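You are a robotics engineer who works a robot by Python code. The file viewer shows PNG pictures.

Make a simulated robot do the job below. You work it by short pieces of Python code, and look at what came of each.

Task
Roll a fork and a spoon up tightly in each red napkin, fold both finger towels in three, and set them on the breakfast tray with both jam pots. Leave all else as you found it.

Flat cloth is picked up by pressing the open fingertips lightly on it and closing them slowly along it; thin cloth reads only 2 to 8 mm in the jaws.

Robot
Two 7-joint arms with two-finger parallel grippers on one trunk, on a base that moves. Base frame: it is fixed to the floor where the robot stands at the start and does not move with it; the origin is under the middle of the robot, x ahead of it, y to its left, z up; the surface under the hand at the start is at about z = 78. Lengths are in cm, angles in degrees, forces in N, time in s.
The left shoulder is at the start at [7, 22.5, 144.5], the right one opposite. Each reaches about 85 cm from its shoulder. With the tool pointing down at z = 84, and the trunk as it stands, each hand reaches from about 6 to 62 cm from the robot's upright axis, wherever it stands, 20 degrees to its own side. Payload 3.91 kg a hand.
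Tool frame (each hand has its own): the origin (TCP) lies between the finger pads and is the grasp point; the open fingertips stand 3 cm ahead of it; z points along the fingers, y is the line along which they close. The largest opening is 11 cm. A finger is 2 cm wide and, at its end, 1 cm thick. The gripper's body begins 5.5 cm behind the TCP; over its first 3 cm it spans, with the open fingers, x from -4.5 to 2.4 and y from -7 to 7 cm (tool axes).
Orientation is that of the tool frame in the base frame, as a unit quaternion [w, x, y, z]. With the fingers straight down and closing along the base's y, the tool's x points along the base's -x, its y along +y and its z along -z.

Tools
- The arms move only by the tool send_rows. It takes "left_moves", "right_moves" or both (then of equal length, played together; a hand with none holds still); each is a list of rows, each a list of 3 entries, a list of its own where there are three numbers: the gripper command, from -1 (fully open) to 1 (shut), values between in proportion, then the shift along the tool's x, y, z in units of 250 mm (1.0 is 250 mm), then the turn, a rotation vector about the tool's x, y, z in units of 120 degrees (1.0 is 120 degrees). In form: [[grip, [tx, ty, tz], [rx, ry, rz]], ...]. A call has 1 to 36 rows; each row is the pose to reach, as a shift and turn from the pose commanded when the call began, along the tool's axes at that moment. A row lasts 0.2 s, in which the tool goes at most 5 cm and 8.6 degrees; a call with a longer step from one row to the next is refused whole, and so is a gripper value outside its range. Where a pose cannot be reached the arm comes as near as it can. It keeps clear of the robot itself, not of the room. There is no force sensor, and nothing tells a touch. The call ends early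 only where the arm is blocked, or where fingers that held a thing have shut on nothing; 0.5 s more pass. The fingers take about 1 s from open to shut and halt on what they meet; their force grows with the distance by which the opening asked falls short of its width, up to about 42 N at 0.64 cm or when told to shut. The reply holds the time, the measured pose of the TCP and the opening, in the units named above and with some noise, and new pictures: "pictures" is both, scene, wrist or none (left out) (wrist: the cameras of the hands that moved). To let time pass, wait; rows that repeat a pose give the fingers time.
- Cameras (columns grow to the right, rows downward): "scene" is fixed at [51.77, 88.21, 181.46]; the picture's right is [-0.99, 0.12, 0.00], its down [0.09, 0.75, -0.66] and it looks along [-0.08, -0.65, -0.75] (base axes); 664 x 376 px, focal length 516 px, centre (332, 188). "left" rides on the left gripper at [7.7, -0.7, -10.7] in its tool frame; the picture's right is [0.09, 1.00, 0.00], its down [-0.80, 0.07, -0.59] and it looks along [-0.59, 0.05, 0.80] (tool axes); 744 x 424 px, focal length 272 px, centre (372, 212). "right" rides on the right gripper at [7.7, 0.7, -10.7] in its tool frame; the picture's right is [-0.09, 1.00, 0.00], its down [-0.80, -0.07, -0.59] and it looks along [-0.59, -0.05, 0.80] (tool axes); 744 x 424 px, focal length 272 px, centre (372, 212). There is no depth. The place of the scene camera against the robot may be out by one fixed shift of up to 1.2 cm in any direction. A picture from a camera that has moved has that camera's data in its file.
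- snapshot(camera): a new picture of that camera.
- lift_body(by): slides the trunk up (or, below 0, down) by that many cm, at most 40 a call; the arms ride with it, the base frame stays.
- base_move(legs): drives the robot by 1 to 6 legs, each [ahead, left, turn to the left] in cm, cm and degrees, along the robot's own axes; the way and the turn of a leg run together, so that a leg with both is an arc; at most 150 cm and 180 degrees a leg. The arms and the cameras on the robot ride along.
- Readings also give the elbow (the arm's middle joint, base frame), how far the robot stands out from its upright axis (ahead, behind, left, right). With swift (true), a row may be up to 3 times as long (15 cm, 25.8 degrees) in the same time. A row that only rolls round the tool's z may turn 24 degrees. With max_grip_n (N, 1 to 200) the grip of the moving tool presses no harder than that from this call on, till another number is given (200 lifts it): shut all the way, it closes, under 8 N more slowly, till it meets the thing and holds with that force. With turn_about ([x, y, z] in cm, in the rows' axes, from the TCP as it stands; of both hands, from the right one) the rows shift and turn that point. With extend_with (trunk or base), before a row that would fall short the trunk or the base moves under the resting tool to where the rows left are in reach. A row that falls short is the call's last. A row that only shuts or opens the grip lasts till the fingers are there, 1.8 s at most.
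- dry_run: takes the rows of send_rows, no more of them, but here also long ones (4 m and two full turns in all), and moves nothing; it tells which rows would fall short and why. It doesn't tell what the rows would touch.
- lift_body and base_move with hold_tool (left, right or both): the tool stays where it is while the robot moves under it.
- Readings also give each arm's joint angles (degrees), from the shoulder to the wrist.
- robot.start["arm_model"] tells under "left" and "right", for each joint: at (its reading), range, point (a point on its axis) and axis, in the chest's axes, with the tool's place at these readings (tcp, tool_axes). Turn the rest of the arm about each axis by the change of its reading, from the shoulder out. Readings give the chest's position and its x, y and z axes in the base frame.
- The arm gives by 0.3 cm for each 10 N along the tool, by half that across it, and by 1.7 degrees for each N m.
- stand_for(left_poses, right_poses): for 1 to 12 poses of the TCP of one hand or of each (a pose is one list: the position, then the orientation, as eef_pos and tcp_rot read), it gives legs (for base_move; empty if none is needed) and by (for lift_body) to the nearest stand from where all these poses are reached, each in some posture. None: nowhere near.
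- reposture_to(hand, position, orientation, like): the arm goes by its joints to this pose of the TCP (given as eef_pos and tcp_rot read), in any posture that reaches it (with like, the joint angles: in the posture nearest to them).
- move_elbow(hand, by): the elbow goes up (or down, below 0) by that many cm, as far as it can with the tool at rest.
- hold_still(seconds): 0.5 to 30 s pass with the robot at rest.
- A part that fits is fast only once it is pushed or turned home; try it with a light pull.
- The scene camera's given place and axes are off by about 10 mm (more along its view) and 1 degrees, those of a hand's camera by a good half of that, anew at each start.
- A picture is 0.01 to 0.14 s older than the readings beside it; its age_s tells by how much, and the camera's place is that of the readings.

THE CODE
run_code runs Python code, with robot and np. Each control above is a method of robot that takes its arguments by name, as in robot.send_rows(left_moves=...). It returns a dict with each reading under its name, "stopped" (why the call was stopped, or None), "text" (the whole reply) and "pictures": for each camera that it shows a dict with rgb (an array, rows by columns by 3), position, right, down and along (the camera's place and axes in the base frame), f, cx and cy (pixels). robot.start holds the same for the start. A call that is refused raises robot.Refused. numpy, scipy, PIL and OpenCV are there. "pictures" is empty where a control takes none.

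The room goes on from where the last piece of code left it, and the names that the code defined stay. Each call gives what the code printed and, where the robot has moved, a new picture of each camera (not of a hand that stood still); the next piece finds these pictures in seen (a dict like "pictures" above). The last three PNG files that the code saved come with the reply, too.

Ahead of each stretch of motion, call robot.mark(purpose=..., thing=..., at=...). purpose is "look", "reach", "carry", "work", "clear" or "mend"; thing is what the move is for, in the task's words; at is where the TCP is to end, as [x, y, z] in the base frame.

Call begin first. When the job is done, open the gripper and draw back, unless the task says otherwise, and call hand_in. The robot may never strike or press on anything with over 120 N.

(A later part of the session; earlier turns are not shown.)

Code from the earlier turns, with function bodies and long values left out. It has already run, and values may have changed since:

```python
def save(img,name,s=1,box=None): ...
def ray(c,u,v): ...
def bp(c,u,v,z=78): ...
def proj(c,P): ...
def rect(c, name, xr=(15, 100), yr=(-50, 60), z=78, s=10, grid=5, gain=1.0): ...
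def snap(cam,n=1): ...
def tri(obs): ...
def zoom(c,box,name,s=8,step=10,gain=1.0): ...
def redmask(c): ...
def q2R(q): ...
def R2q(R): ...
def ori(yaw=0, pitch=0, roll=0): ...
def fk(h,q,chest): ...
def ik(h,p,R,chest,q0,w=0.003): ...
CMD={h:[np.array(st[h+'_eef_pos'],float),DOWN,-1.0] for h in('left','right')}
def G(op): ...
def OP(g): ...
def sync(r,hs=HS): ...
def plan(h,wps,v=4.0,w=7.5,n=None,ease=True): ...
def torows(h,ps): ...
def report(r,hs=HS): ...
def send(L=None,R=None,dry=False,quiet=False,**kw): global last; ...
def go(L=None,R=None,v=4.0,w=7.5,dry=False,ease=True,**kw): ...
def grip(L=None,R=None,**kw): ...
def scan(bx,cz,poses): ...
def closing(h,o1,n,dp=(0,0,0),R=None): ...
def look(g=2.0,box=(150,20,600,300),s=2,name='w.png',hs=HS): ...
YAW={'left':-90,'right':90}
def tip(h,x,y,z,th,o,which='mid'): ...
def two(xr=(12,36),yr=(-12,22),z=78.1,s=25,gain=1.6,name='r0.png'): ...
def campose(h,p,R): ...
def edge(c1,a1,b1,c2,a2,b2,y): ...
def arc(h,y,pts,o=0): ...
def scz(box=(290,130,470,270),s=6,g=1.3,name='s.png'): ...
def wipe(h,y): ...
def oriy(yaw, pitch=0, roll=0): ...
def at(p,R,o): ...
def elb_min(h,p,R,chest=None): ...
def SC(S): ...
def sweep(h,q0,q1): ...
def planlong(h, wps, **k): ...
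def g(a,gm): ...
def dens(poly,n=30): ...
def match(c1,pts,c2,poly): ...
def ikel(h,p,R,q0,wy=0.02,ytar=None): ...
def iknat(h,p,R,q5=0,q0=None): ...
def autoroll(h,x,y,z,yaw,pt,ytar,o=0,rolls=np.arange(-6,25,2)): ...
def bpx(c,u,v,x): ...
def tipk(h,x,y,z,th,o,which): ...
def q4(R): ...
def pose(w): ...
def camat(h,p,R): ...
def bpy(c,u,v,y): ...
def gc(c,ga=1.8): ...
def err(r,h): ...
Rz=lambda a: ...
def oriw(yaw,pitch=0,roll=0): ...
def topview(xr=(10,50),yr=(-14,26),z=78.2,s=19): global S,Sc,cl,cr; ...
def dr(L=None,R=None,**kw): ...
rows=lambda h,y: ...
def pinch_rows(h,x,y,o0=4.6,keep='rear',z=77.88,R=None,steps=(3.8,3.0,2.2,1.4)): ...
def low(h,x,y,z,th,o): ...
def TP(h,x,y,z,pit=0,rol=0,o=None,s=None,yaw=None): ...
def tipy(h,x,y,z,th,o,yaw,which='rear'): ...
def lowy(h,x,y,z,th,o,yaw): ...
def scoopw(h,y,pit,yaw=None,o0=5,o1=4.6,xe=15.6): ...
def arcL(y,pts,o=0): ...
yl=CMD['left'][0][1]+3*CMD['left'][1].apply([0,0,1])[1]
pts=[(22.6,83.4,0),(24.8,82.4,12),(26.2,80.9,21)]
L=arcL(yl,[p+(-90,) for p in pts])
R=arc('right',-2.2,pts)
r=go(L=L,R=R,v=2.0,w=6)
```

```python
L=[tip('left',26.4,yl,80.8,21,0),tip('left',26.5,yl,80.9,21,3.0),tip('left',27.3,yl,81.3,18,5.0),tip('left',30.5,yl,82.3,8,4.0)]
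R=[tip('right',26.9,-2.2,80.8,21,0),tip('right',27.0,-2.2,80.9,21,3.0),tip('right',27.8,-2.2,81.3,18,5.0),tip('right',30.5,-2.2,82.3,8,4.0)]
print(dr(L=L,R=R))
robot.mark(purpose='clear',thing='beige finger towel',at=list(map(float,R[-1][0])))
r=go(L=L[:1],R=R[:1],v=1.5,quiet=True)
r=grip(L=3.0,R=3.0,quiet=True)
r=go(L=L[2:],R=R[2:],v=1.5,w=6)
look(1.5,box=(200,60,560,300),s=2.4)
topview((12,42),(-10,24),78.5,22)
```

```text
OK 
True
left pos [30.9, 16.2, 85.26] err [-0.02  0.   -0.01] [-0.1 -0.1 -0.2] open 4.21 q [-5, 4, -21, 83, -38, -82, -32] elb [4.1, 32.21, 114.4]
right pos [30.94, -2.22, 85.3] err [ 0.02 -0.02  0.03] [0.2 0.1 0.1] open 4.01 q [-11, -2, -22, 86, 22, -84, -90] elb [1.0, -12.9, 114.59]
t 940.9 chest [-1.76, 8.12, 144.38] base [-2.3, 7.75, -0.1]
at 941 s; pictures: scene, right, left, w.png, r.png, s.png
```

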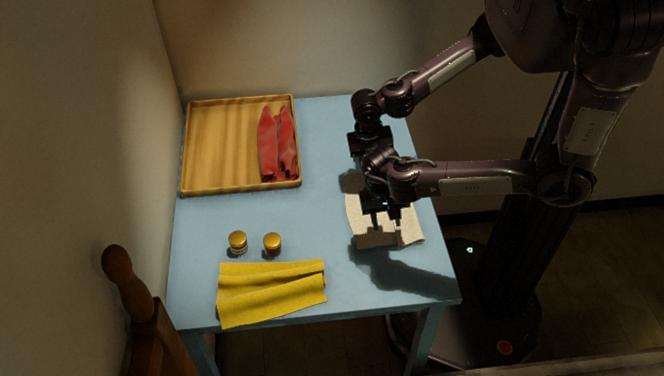

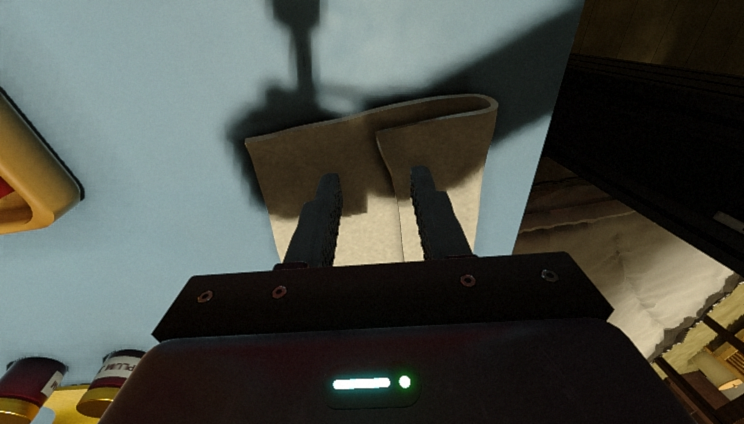

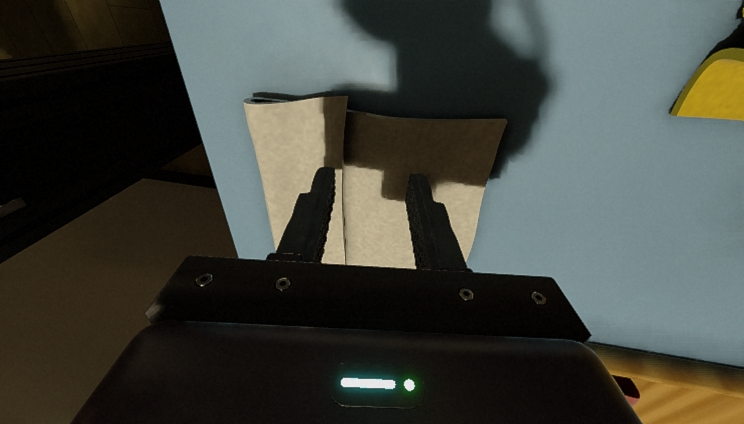

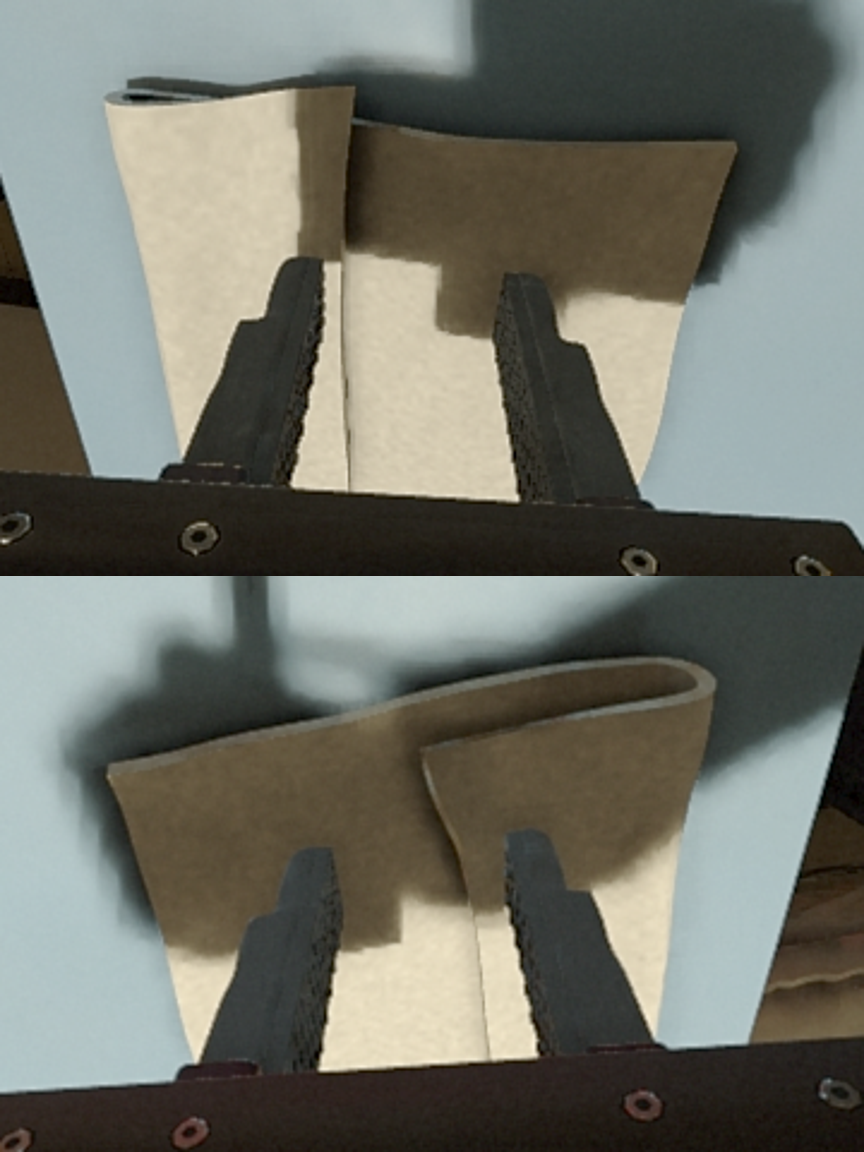

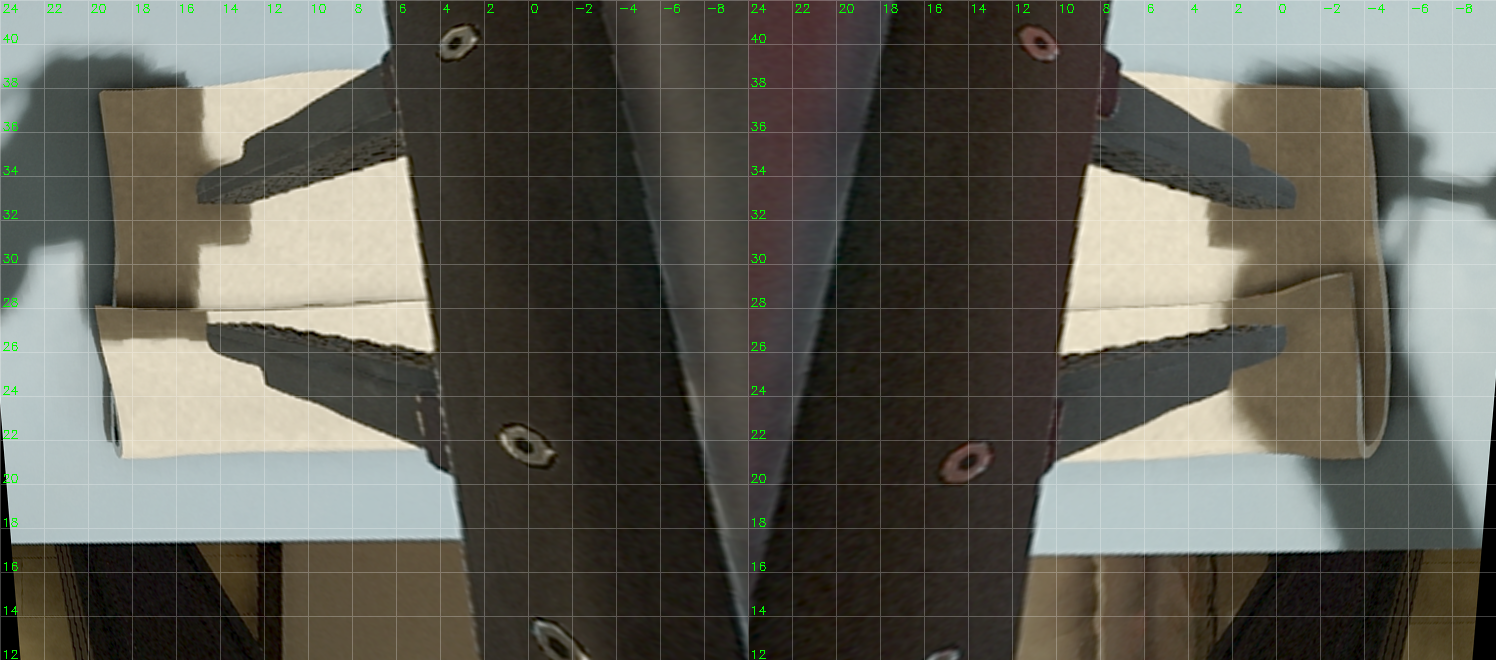

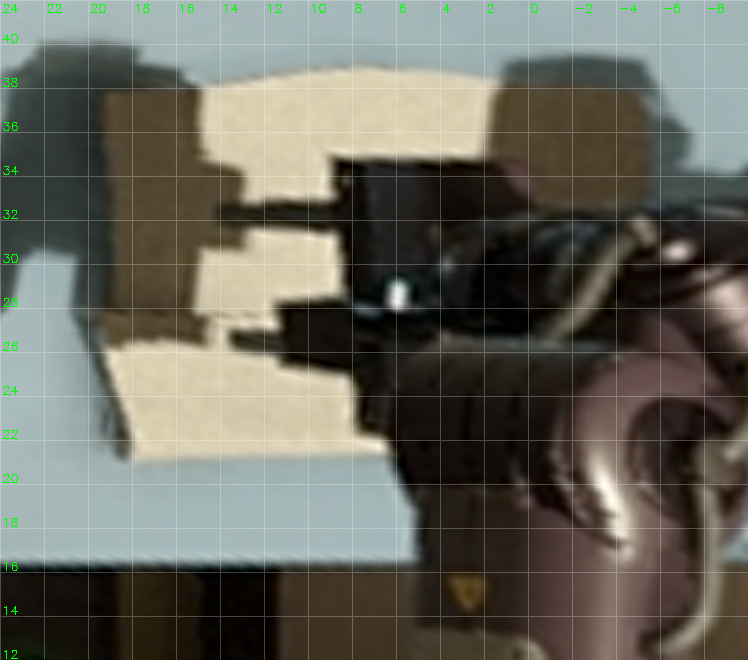

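```python
def pressdrag(pl,pr,dx,dy=0,z=78.2,o=3,zup=80.0):
    out={}
    for h,p in (('left',pl),('right',pr)):
        out[h]=([TP(h,p[0],p[1],zup,o=o),TP(h,p[0],p[1],z,o=o,s=0.9)],[TP(h,p[0]+dx,p[1]+dy,z,o=o)])
    return out
w=pressdrag((32.8,14.5),(32.8,-0.8),-7.7)
print(dr(L=w['left'][0]+w['left'][1],R=w['right'][0]+w['right'][1]))
robot.mark(purpose='reach',thing='beige finger towel',at=[32.8,-0.8,81.2])
r=go(L=w['left'][0],R=w['right'][0],v=2.2,quiet=True); print(err(r,'left'),err(r,'right'))
robot.mark(purpose='work',thing='beige finger towel',at=[25.1,-0.8,81.2])
r=go(L=w['left'][1],R=w['right'][1],v=1.4)
look(1.5,box=(200,60,560,300),s=2.4)
topview((10,36),(-10,24),78.5,22)
```

```text
OK 
True
[0.01 0.   0.19] [0.   0.04 0.16]
left pos [25.27, 14.45, 81.37] err [ 0.17 -0.05  0.17] [-0.1 -0.2 -0.1] open 3.02 q [-6, 18, -44, 85, -20, -67, -24] elb [3.2, 38.3, 115.5]
right pos [25.25, -0.75, 81.39] err [0.15 0.05 0.19] [ 0.1 -0.2  0.2] open 3.02 q [-22, -1, -25, 87, 25, -65, -90] elb [-4.5, -12.9, 116.0]
t 944.0 chest [-1.88, 8.15, 144.45] base [-2.31, 7.75, -0.1]
at 944 s; pictures: scene, right, left, w.png, r.png, s.png
```

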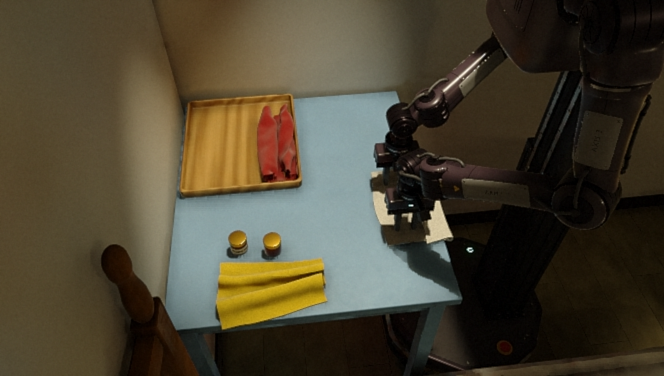

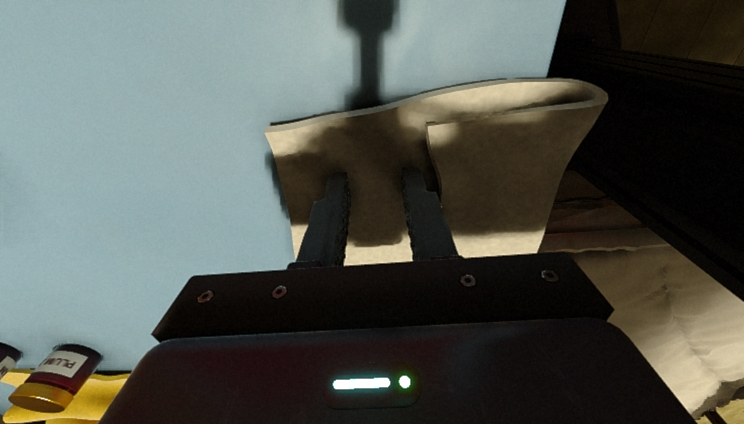

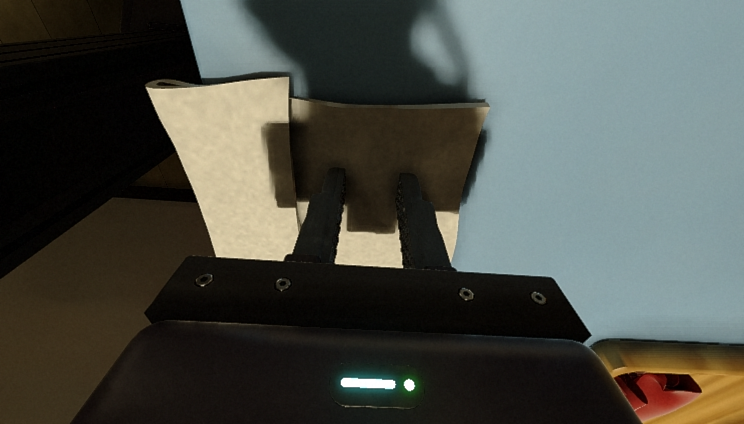

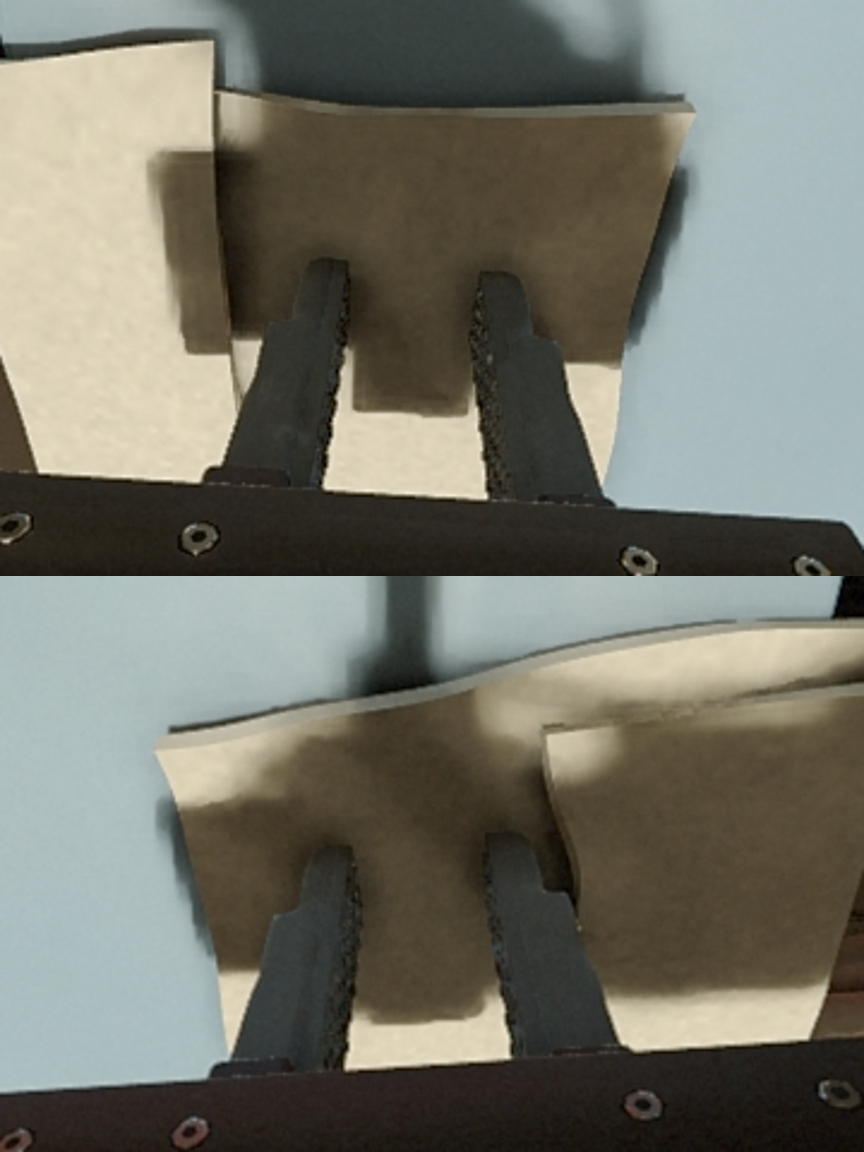

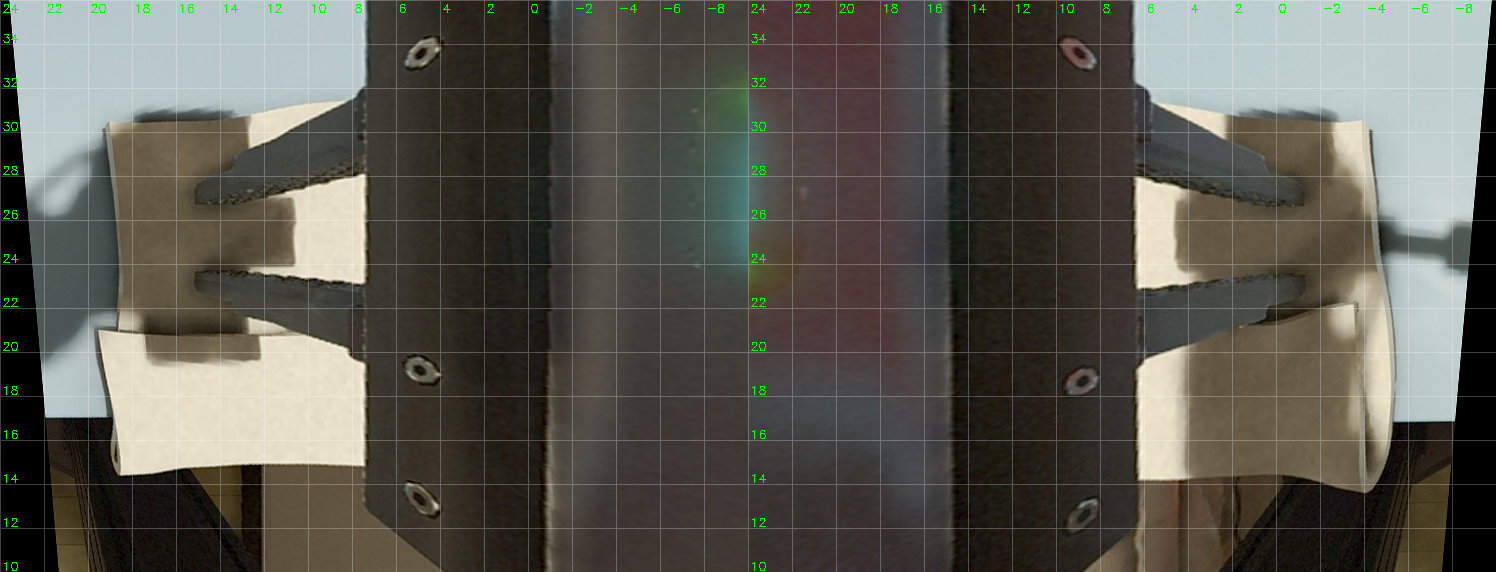

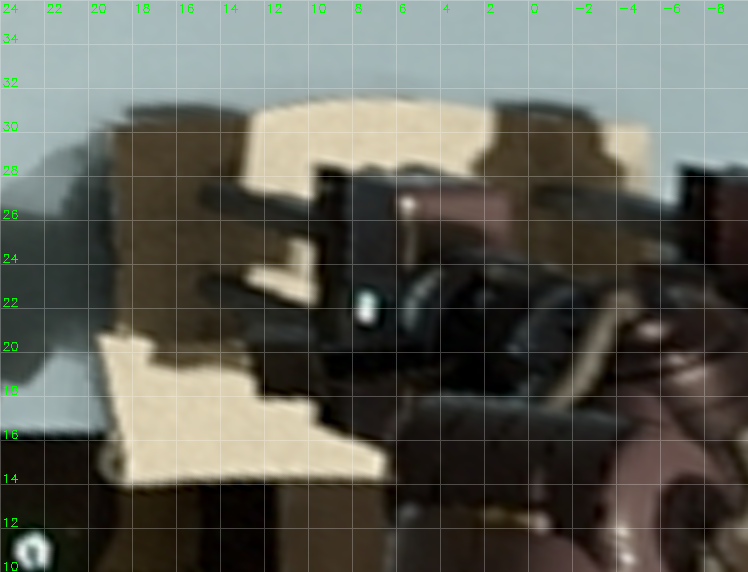

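```python
L=[TP('left',24.6,14.5,78.2,o=3)]; R=[TP('right',24.6,-0.8,78.2,o=3)]
def toscoop(h,x0,y0,y,pit,yaw,o=5.5,xs=12.6):
    Y=YAW[h]
    f=lambda x,yy,z,p,oo,yw,wh: tipy(h,x,yy,z,p,oo,yw,wh)
    return [f(x0-0.2,y0,80.2,-2,3.2,Y,'mid'),f(x0-3,y0+(y-y0)*0.3,82.6,-14,4,Y+(yaw-Y)*0.4,'mid'),f(xs+1.8,y,82.3,pit+8,o,yaw,'rear'),f(xs-0.4,y,79.6,pit,o,yaw,'rear'),f(xs,y,76.2,pit,o,yaw,'rear')]
print(YAW)
L2=toscoop('left',24.6,14.5,15.8,-42,-80); R2=toscoop('right',24.6,-0.8,-1.8,-45,YAW['right'])
print(dr(L=L+L2,R=R+R2))
```

```text
{'left': -90, 'right': 90}
OK 
True
at 944 s; pictures: scene
```

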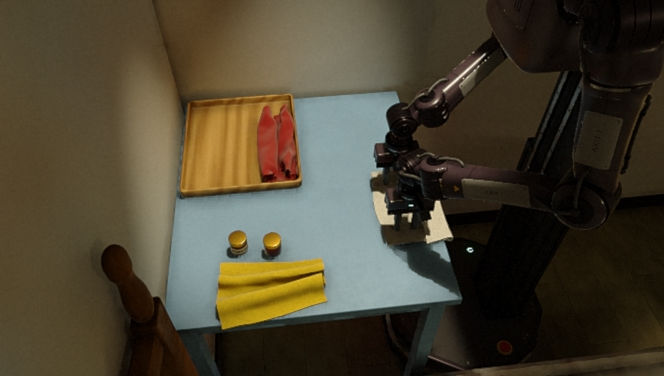

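```python
robot.mark(purpose='work',thing='beige finger towel',at=[24.6,-0.8,81.2])
r=go(L=L,R=R,v=1.2,quiet=True)
robot.mark(purpose='reach',thing='beige finger towel',at=list(map(float,R2[-1][0])))
r=go(L=L2,R=R2,v=2.6,w=7)
look(1.5,box=(200,60,560,300),s=2.4)
c=scz((340,140,490,270),6)
```

```text
left pos [12.64, 16.24, 80.2] err [ 0.03 -0.04 -0.04] [-0.   0.2 -0.1] open 5.42 q [-2, 20, -110, 71, 72, -40, -26] elb [3.4, 39.4, 115.7]
right pos [12.51, -1.84, 80.24] err [ 0.09 -0.04 -0.03] [0.3 0.  0. ] open 5.42 q [-12, 22, -94, 70, 70, -25, -42] elb [-1.0, -24.0, 116.6]
t 949.3 chest [-2.03, 8.09, 144.45] base [-2.3, 7.75, -0.1]
at 949 s; pictures: scene, right, left, w.png, s.png
```

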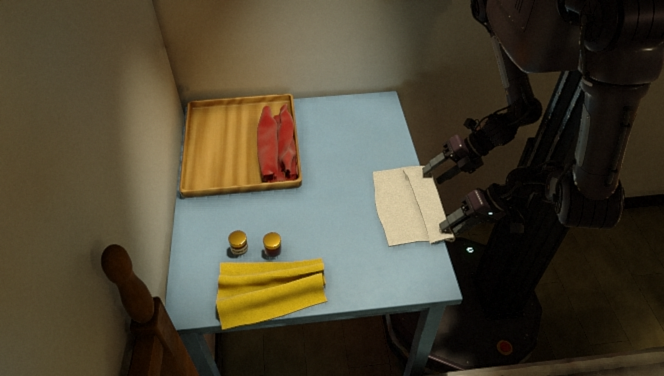

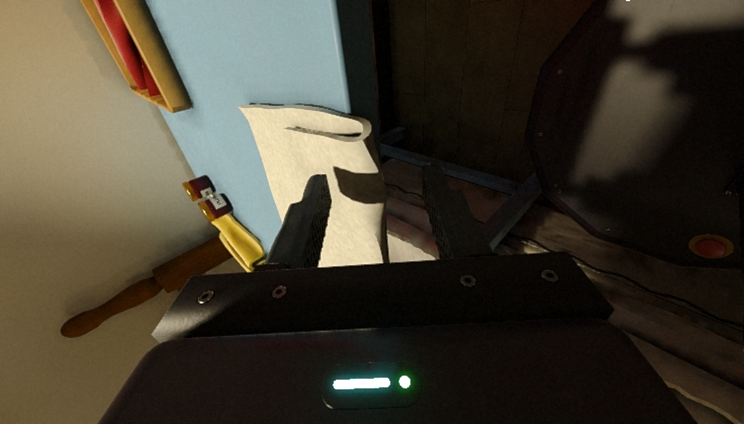

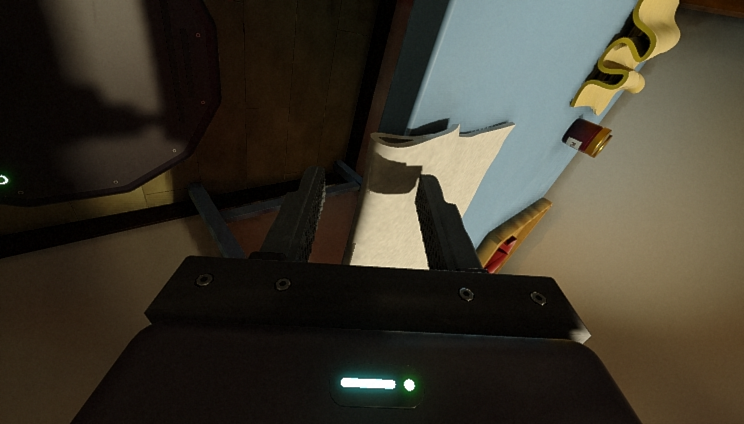

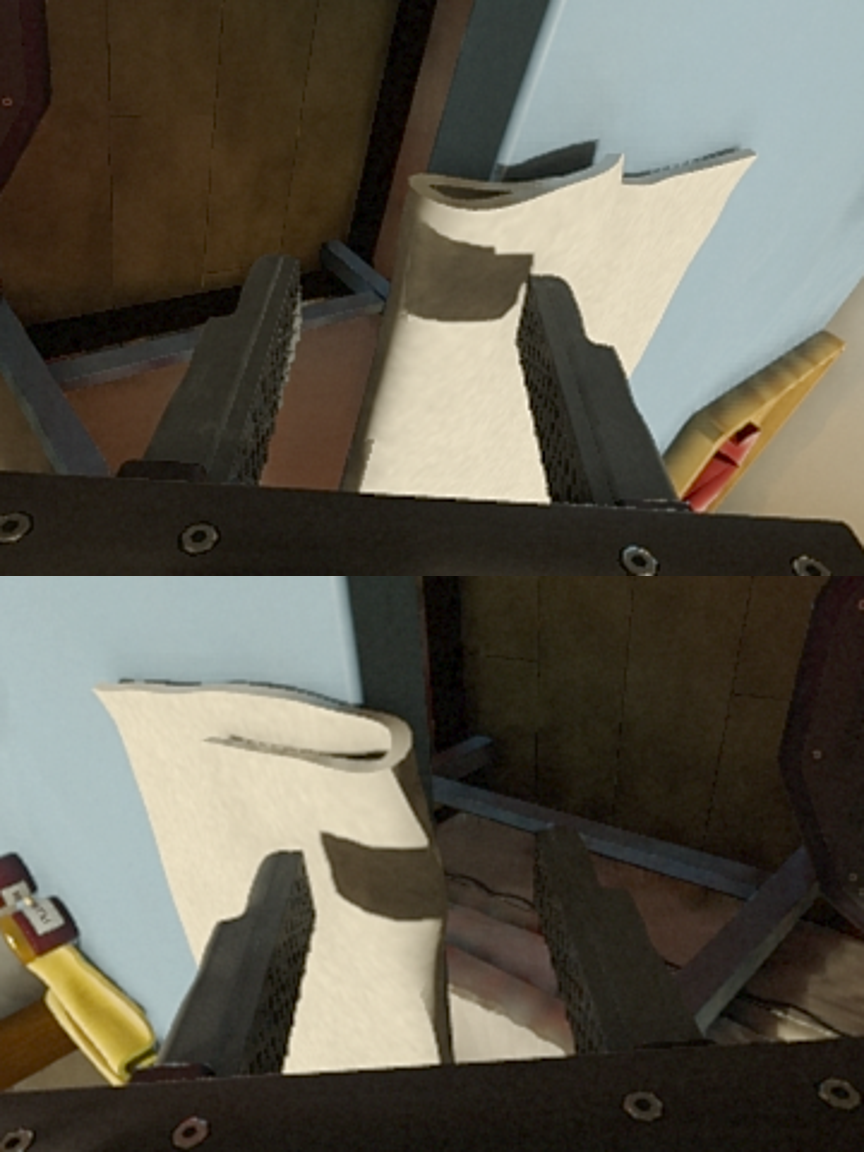

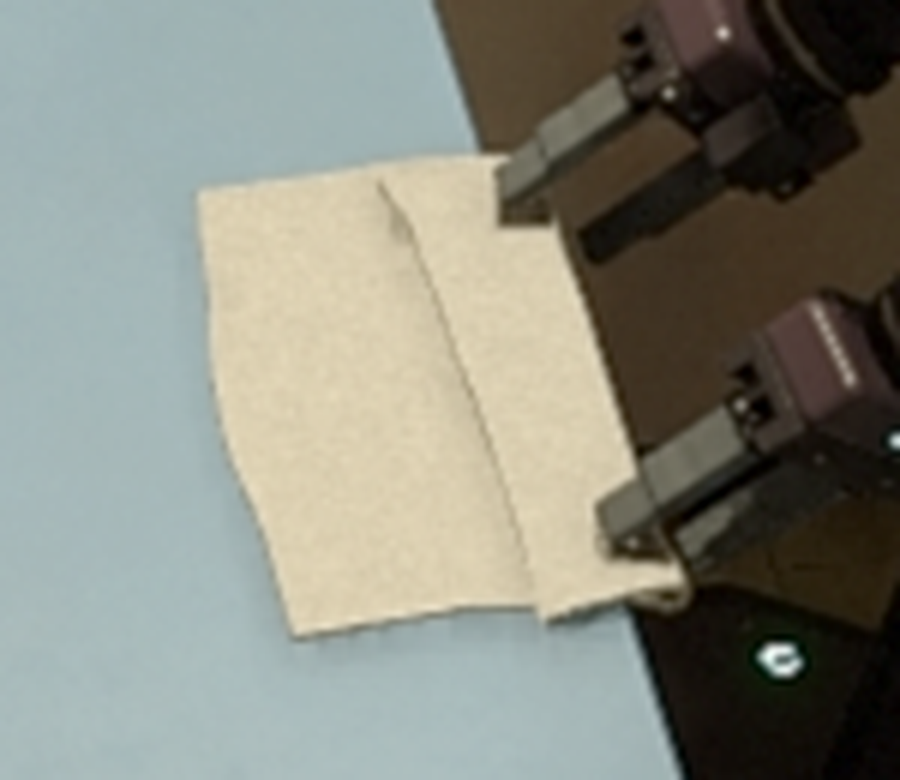

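```python
def scoop2(h,y,pit,yaw,seq=((14.7,76.1,5.5),(15.6,76.3,5.5),(15.6,77.6,5.0),(15.7,78.4,3.6),(15.9,78.8,2.4))):
    return [tipy(h,x,y,z,pit,o,yaw) for x,z,o in seq]
L=scoop2('left',15.8,-42,-80); R=scoop2('right',-1.8,-45,90)
print(dr(L=L,R=R))
robot.mark(purpose='reach',thing='beige finger towel',at=list(map(float,R[-1][0])))
r=go(L=L,R=R,v=1.3,quiet=True)
print(err(r,'left'),err(r,'right'),r['stopped'])
r=grip(L=0,R=0,max_grip_n=15)
look(1.5,box=(250,70,500,280),s=2.6)
c=scz((340,140,490,270),6)
```

```text
OK 
True
[ 0.09916608 -0.03837781 -0.09019249] [ 0.10279221 -0.04       -0.03984848] None
left pos [14.88, 15.99, 81.73] err [ 0.11 -0.02 -0.09] [ 0.1  0.1 -0.2] open 0.77 q [0, 23, -108, 76, 72, -41, -30] elb [4.4, 40.4, 116.0]
right pos [14.7, -1.84, 81.74] err [ 0.07 -0.04 -0.03] [ 0.1 -0.   0. ] open 0.59 q [-10, 25, -93, 76, 70, -27, -46] elb [-0.2, -25.3, 116.9]
t 953.8 chest [-2.0, 8.09, 144.45] base [-2.31, 7.75, -0.1]
at 954 s; pictures: scene, right, left, w.png, s.png
```

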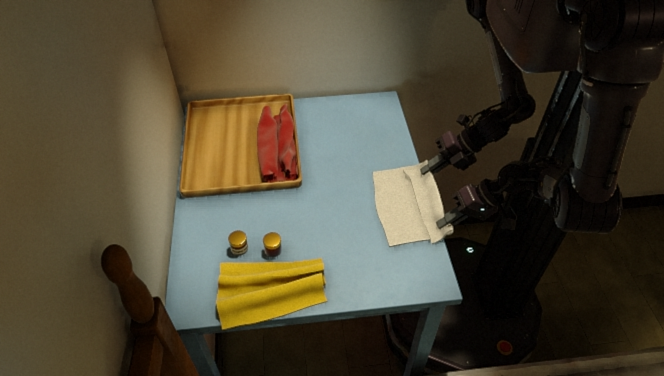

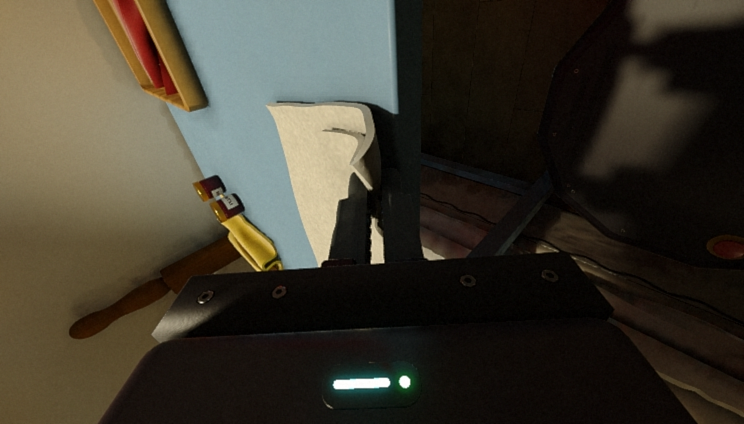

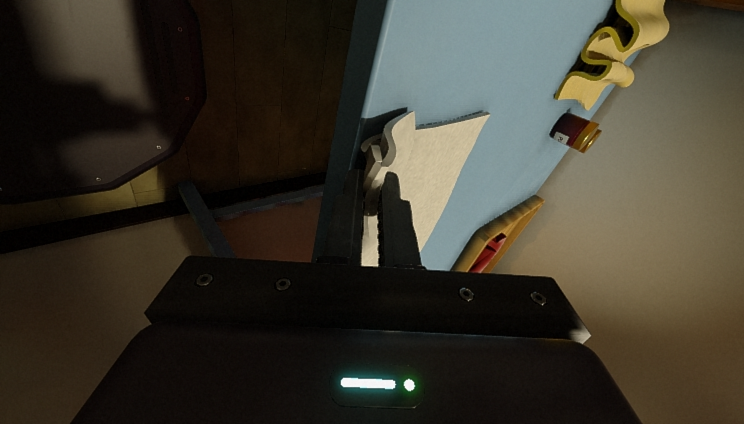

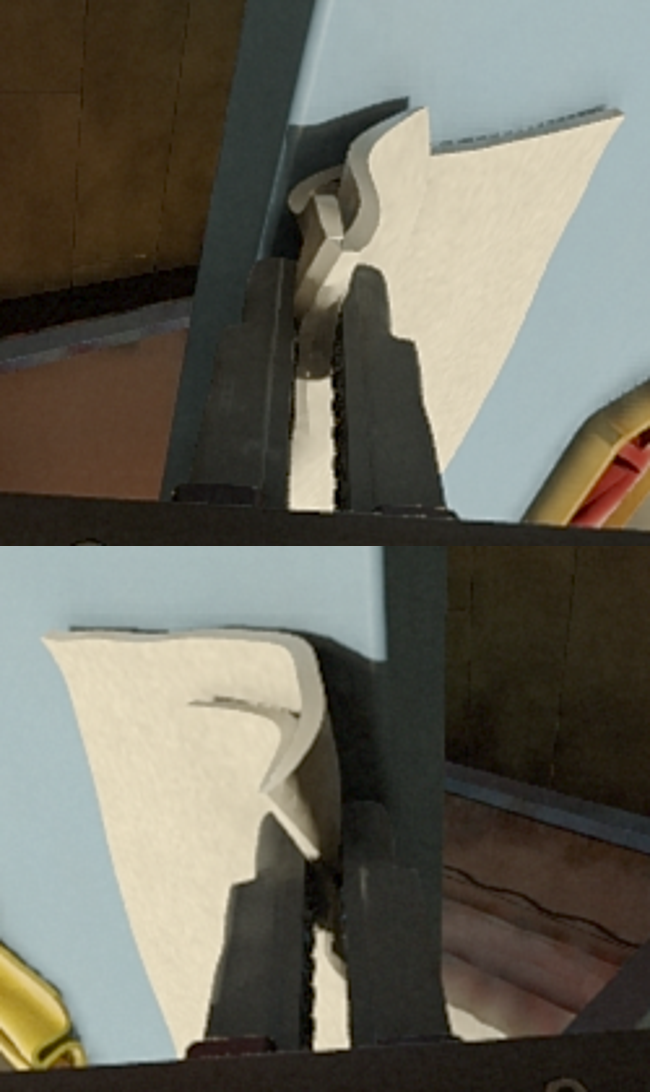

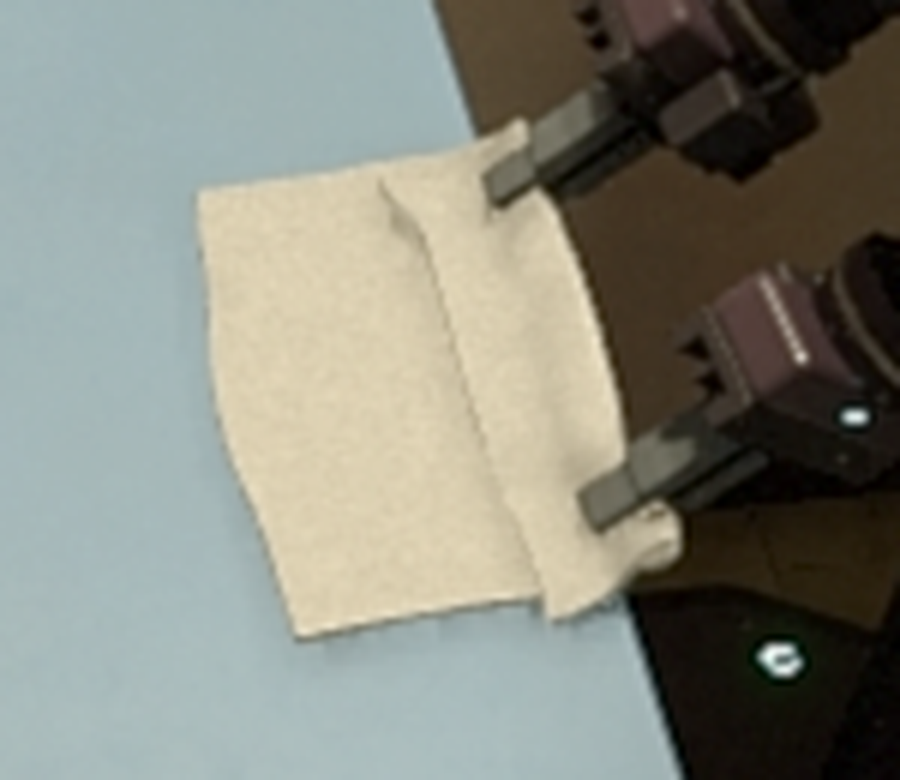

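```python
yl=(CMD['left'][0]+3*CMD['left'][1].apply([0,0,1]))[1]; yr=-1.8; print(yl)
pts=[(17.0,81.0,-38),(18.0,82.8,-27),(20.0,84.1,-13),(22.6,84.2,2)]
L=arcL(yl,[p+(yw,) for p,yw in zip(pts,(-81,-84,-88,-90))]); R=arc('right',yr,pts)
print(dr(L=L,R=R))
robot.mark(purpose='work',thing='beige finger towel',at=list(map(float,R[-1][0])))
r=go(L=L,R=R,v=2.0,w=6)
look(1.5,box=(230,60,530,300),s=2.4)
topview((12,36),(-10,24),78.5,22)
```

```text
16.00837781320032
OK 
True
left pos [22.82, 16.01, 87.19] err [ 0.12  0.   -0.01] [-0.2 -0.1 -0.2] open 0.74 q [-18, 17, -34, 101, -25, -77, -29] elb [-2.2, 38.5, 116.4]
right pos [22.77, -1.79, 87.15] err [ 0.07  0.01 -0.05] [ 0.1 -0.1 -0. ] open 0.58 q [-22, 17, -30, 103, -18, -77, -39] elb [-4.1, -22.2, 116.9]
t 956.3 chest [-1.91, 8.1, 144.47] base [-2.31, 7.75, -0.0]
at 956 s; pictures: scene, right, left, w.png, r.png, s.png
```

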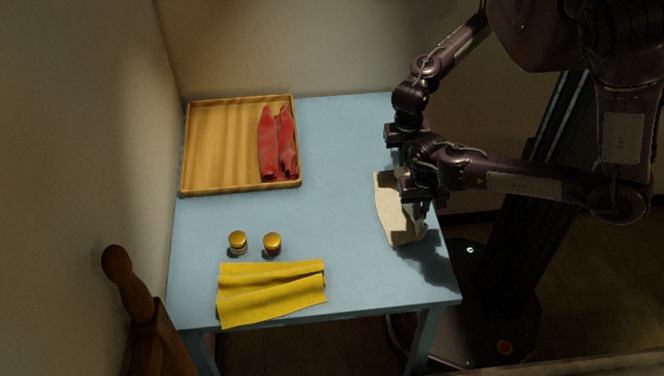

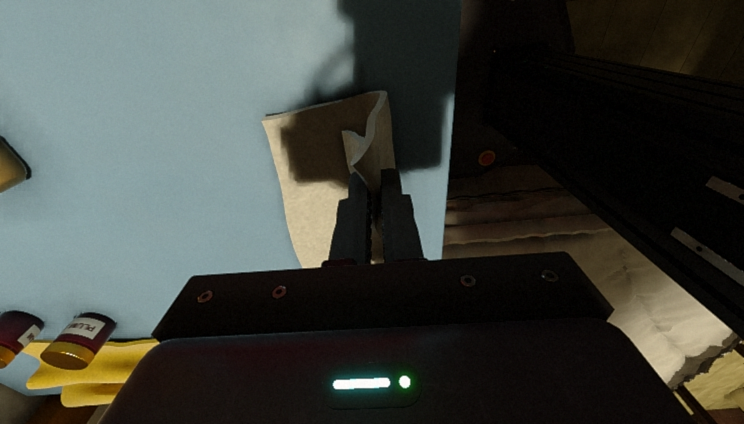

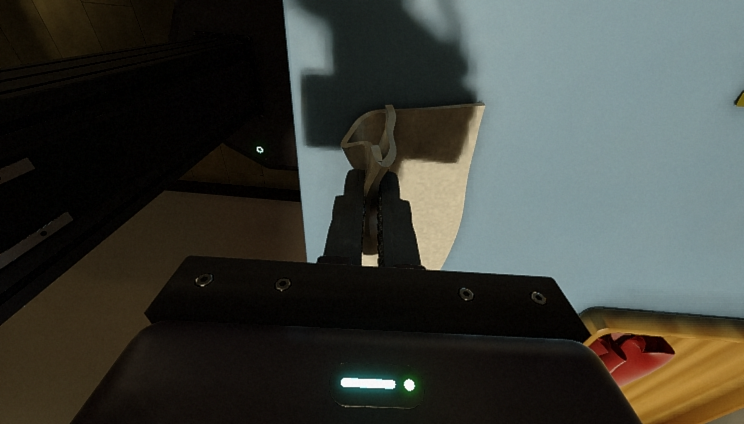

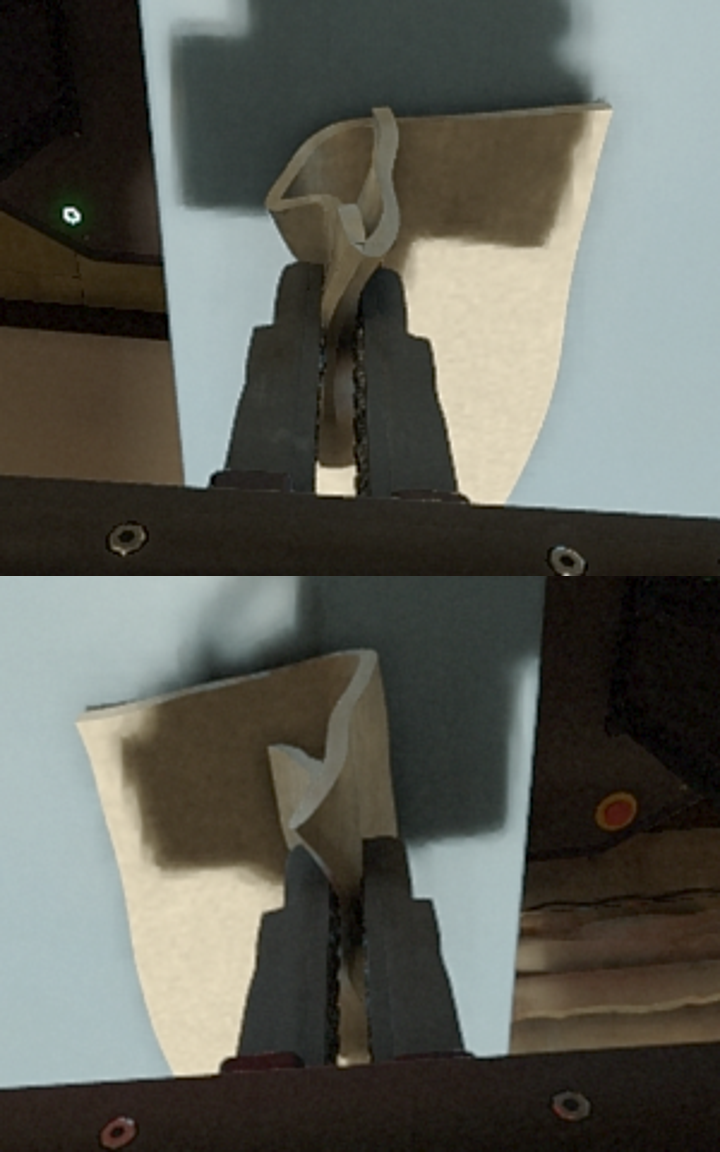

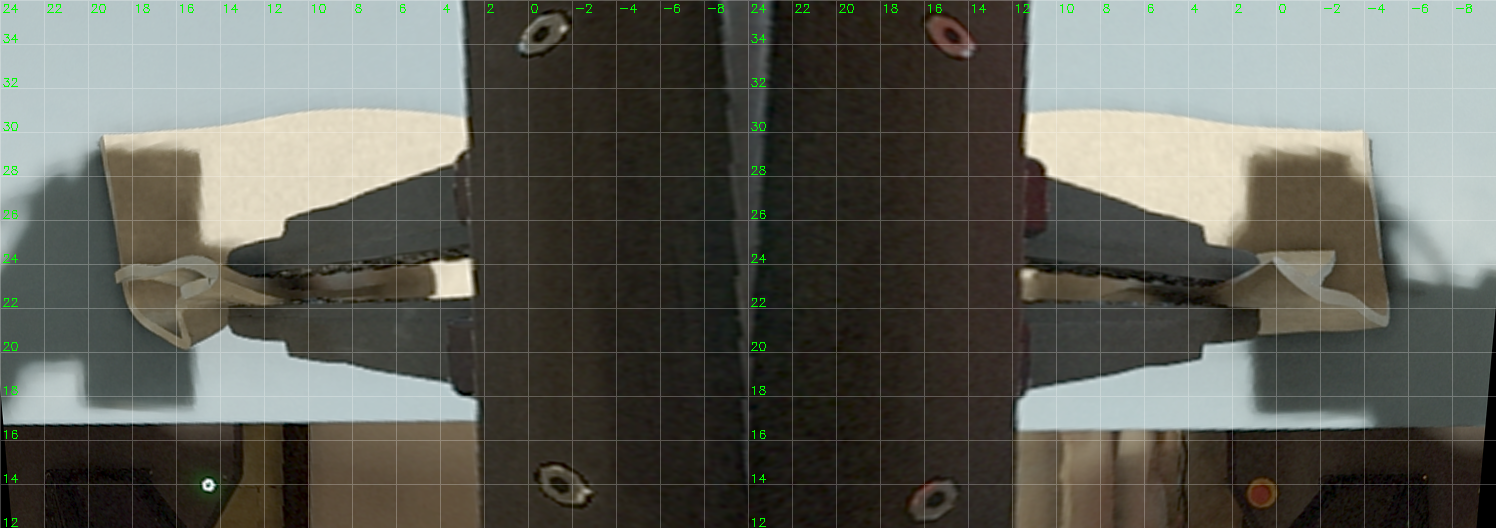

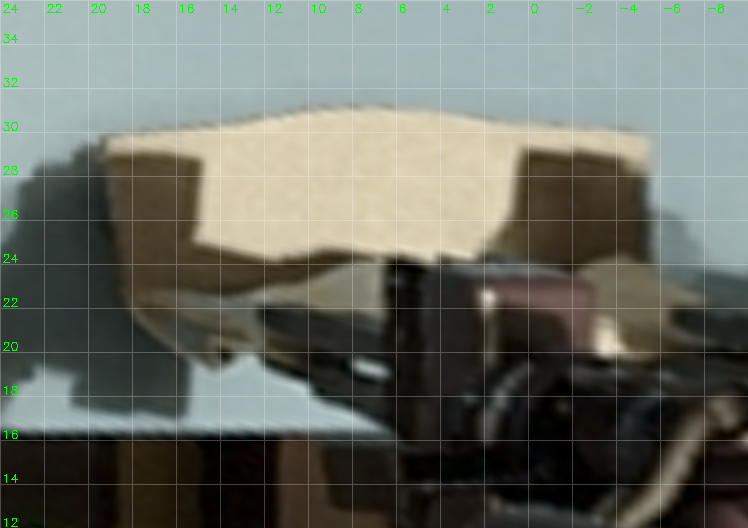

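```python
pts=[(24.6,83.2,14),(26.6,82.0,21),(28.2,81.1,21)]
L=arcL(yl,[p+(-90,) for p in pts]); R=arc('right',yr,pts)
print(dr(L=L,R=R))
robot.mark(purpose='work',thing='beige finger towel',at=list(map(float,R[-1][0])))
r=go(L=L,R=R,v=1.8,w=6)
look(1.7,box=(260,60,520,260),s=3)
topview((14,36),(-10,24),78.8,22)
```

```text
OK 
True
left pos [29.36, 15.99, 83.89] err [ 0.08 -0.02 -0.01] [-0.1 -0.1 -0.1] open 0.74 q [-3, -5, -12, 73, -34, -92, -44] elb [5.5, 27.7, 114.6]
right pos [29.33, -1.83, 83.89] err [ 0.05 -0.03 -0.01] [ 0.1 -0.1 -0.1] open 0.58 q [-5, -4, -10, 76, -27, -92, -52] elb [4.4, -11.9, 114.5]
t 958.5 chest [-1.71, 8.09, 144.47] base [-2.31, 7.75, -0.1]
at 959 s; pictures: scene, right, left, w.png, r.png, s.png
```

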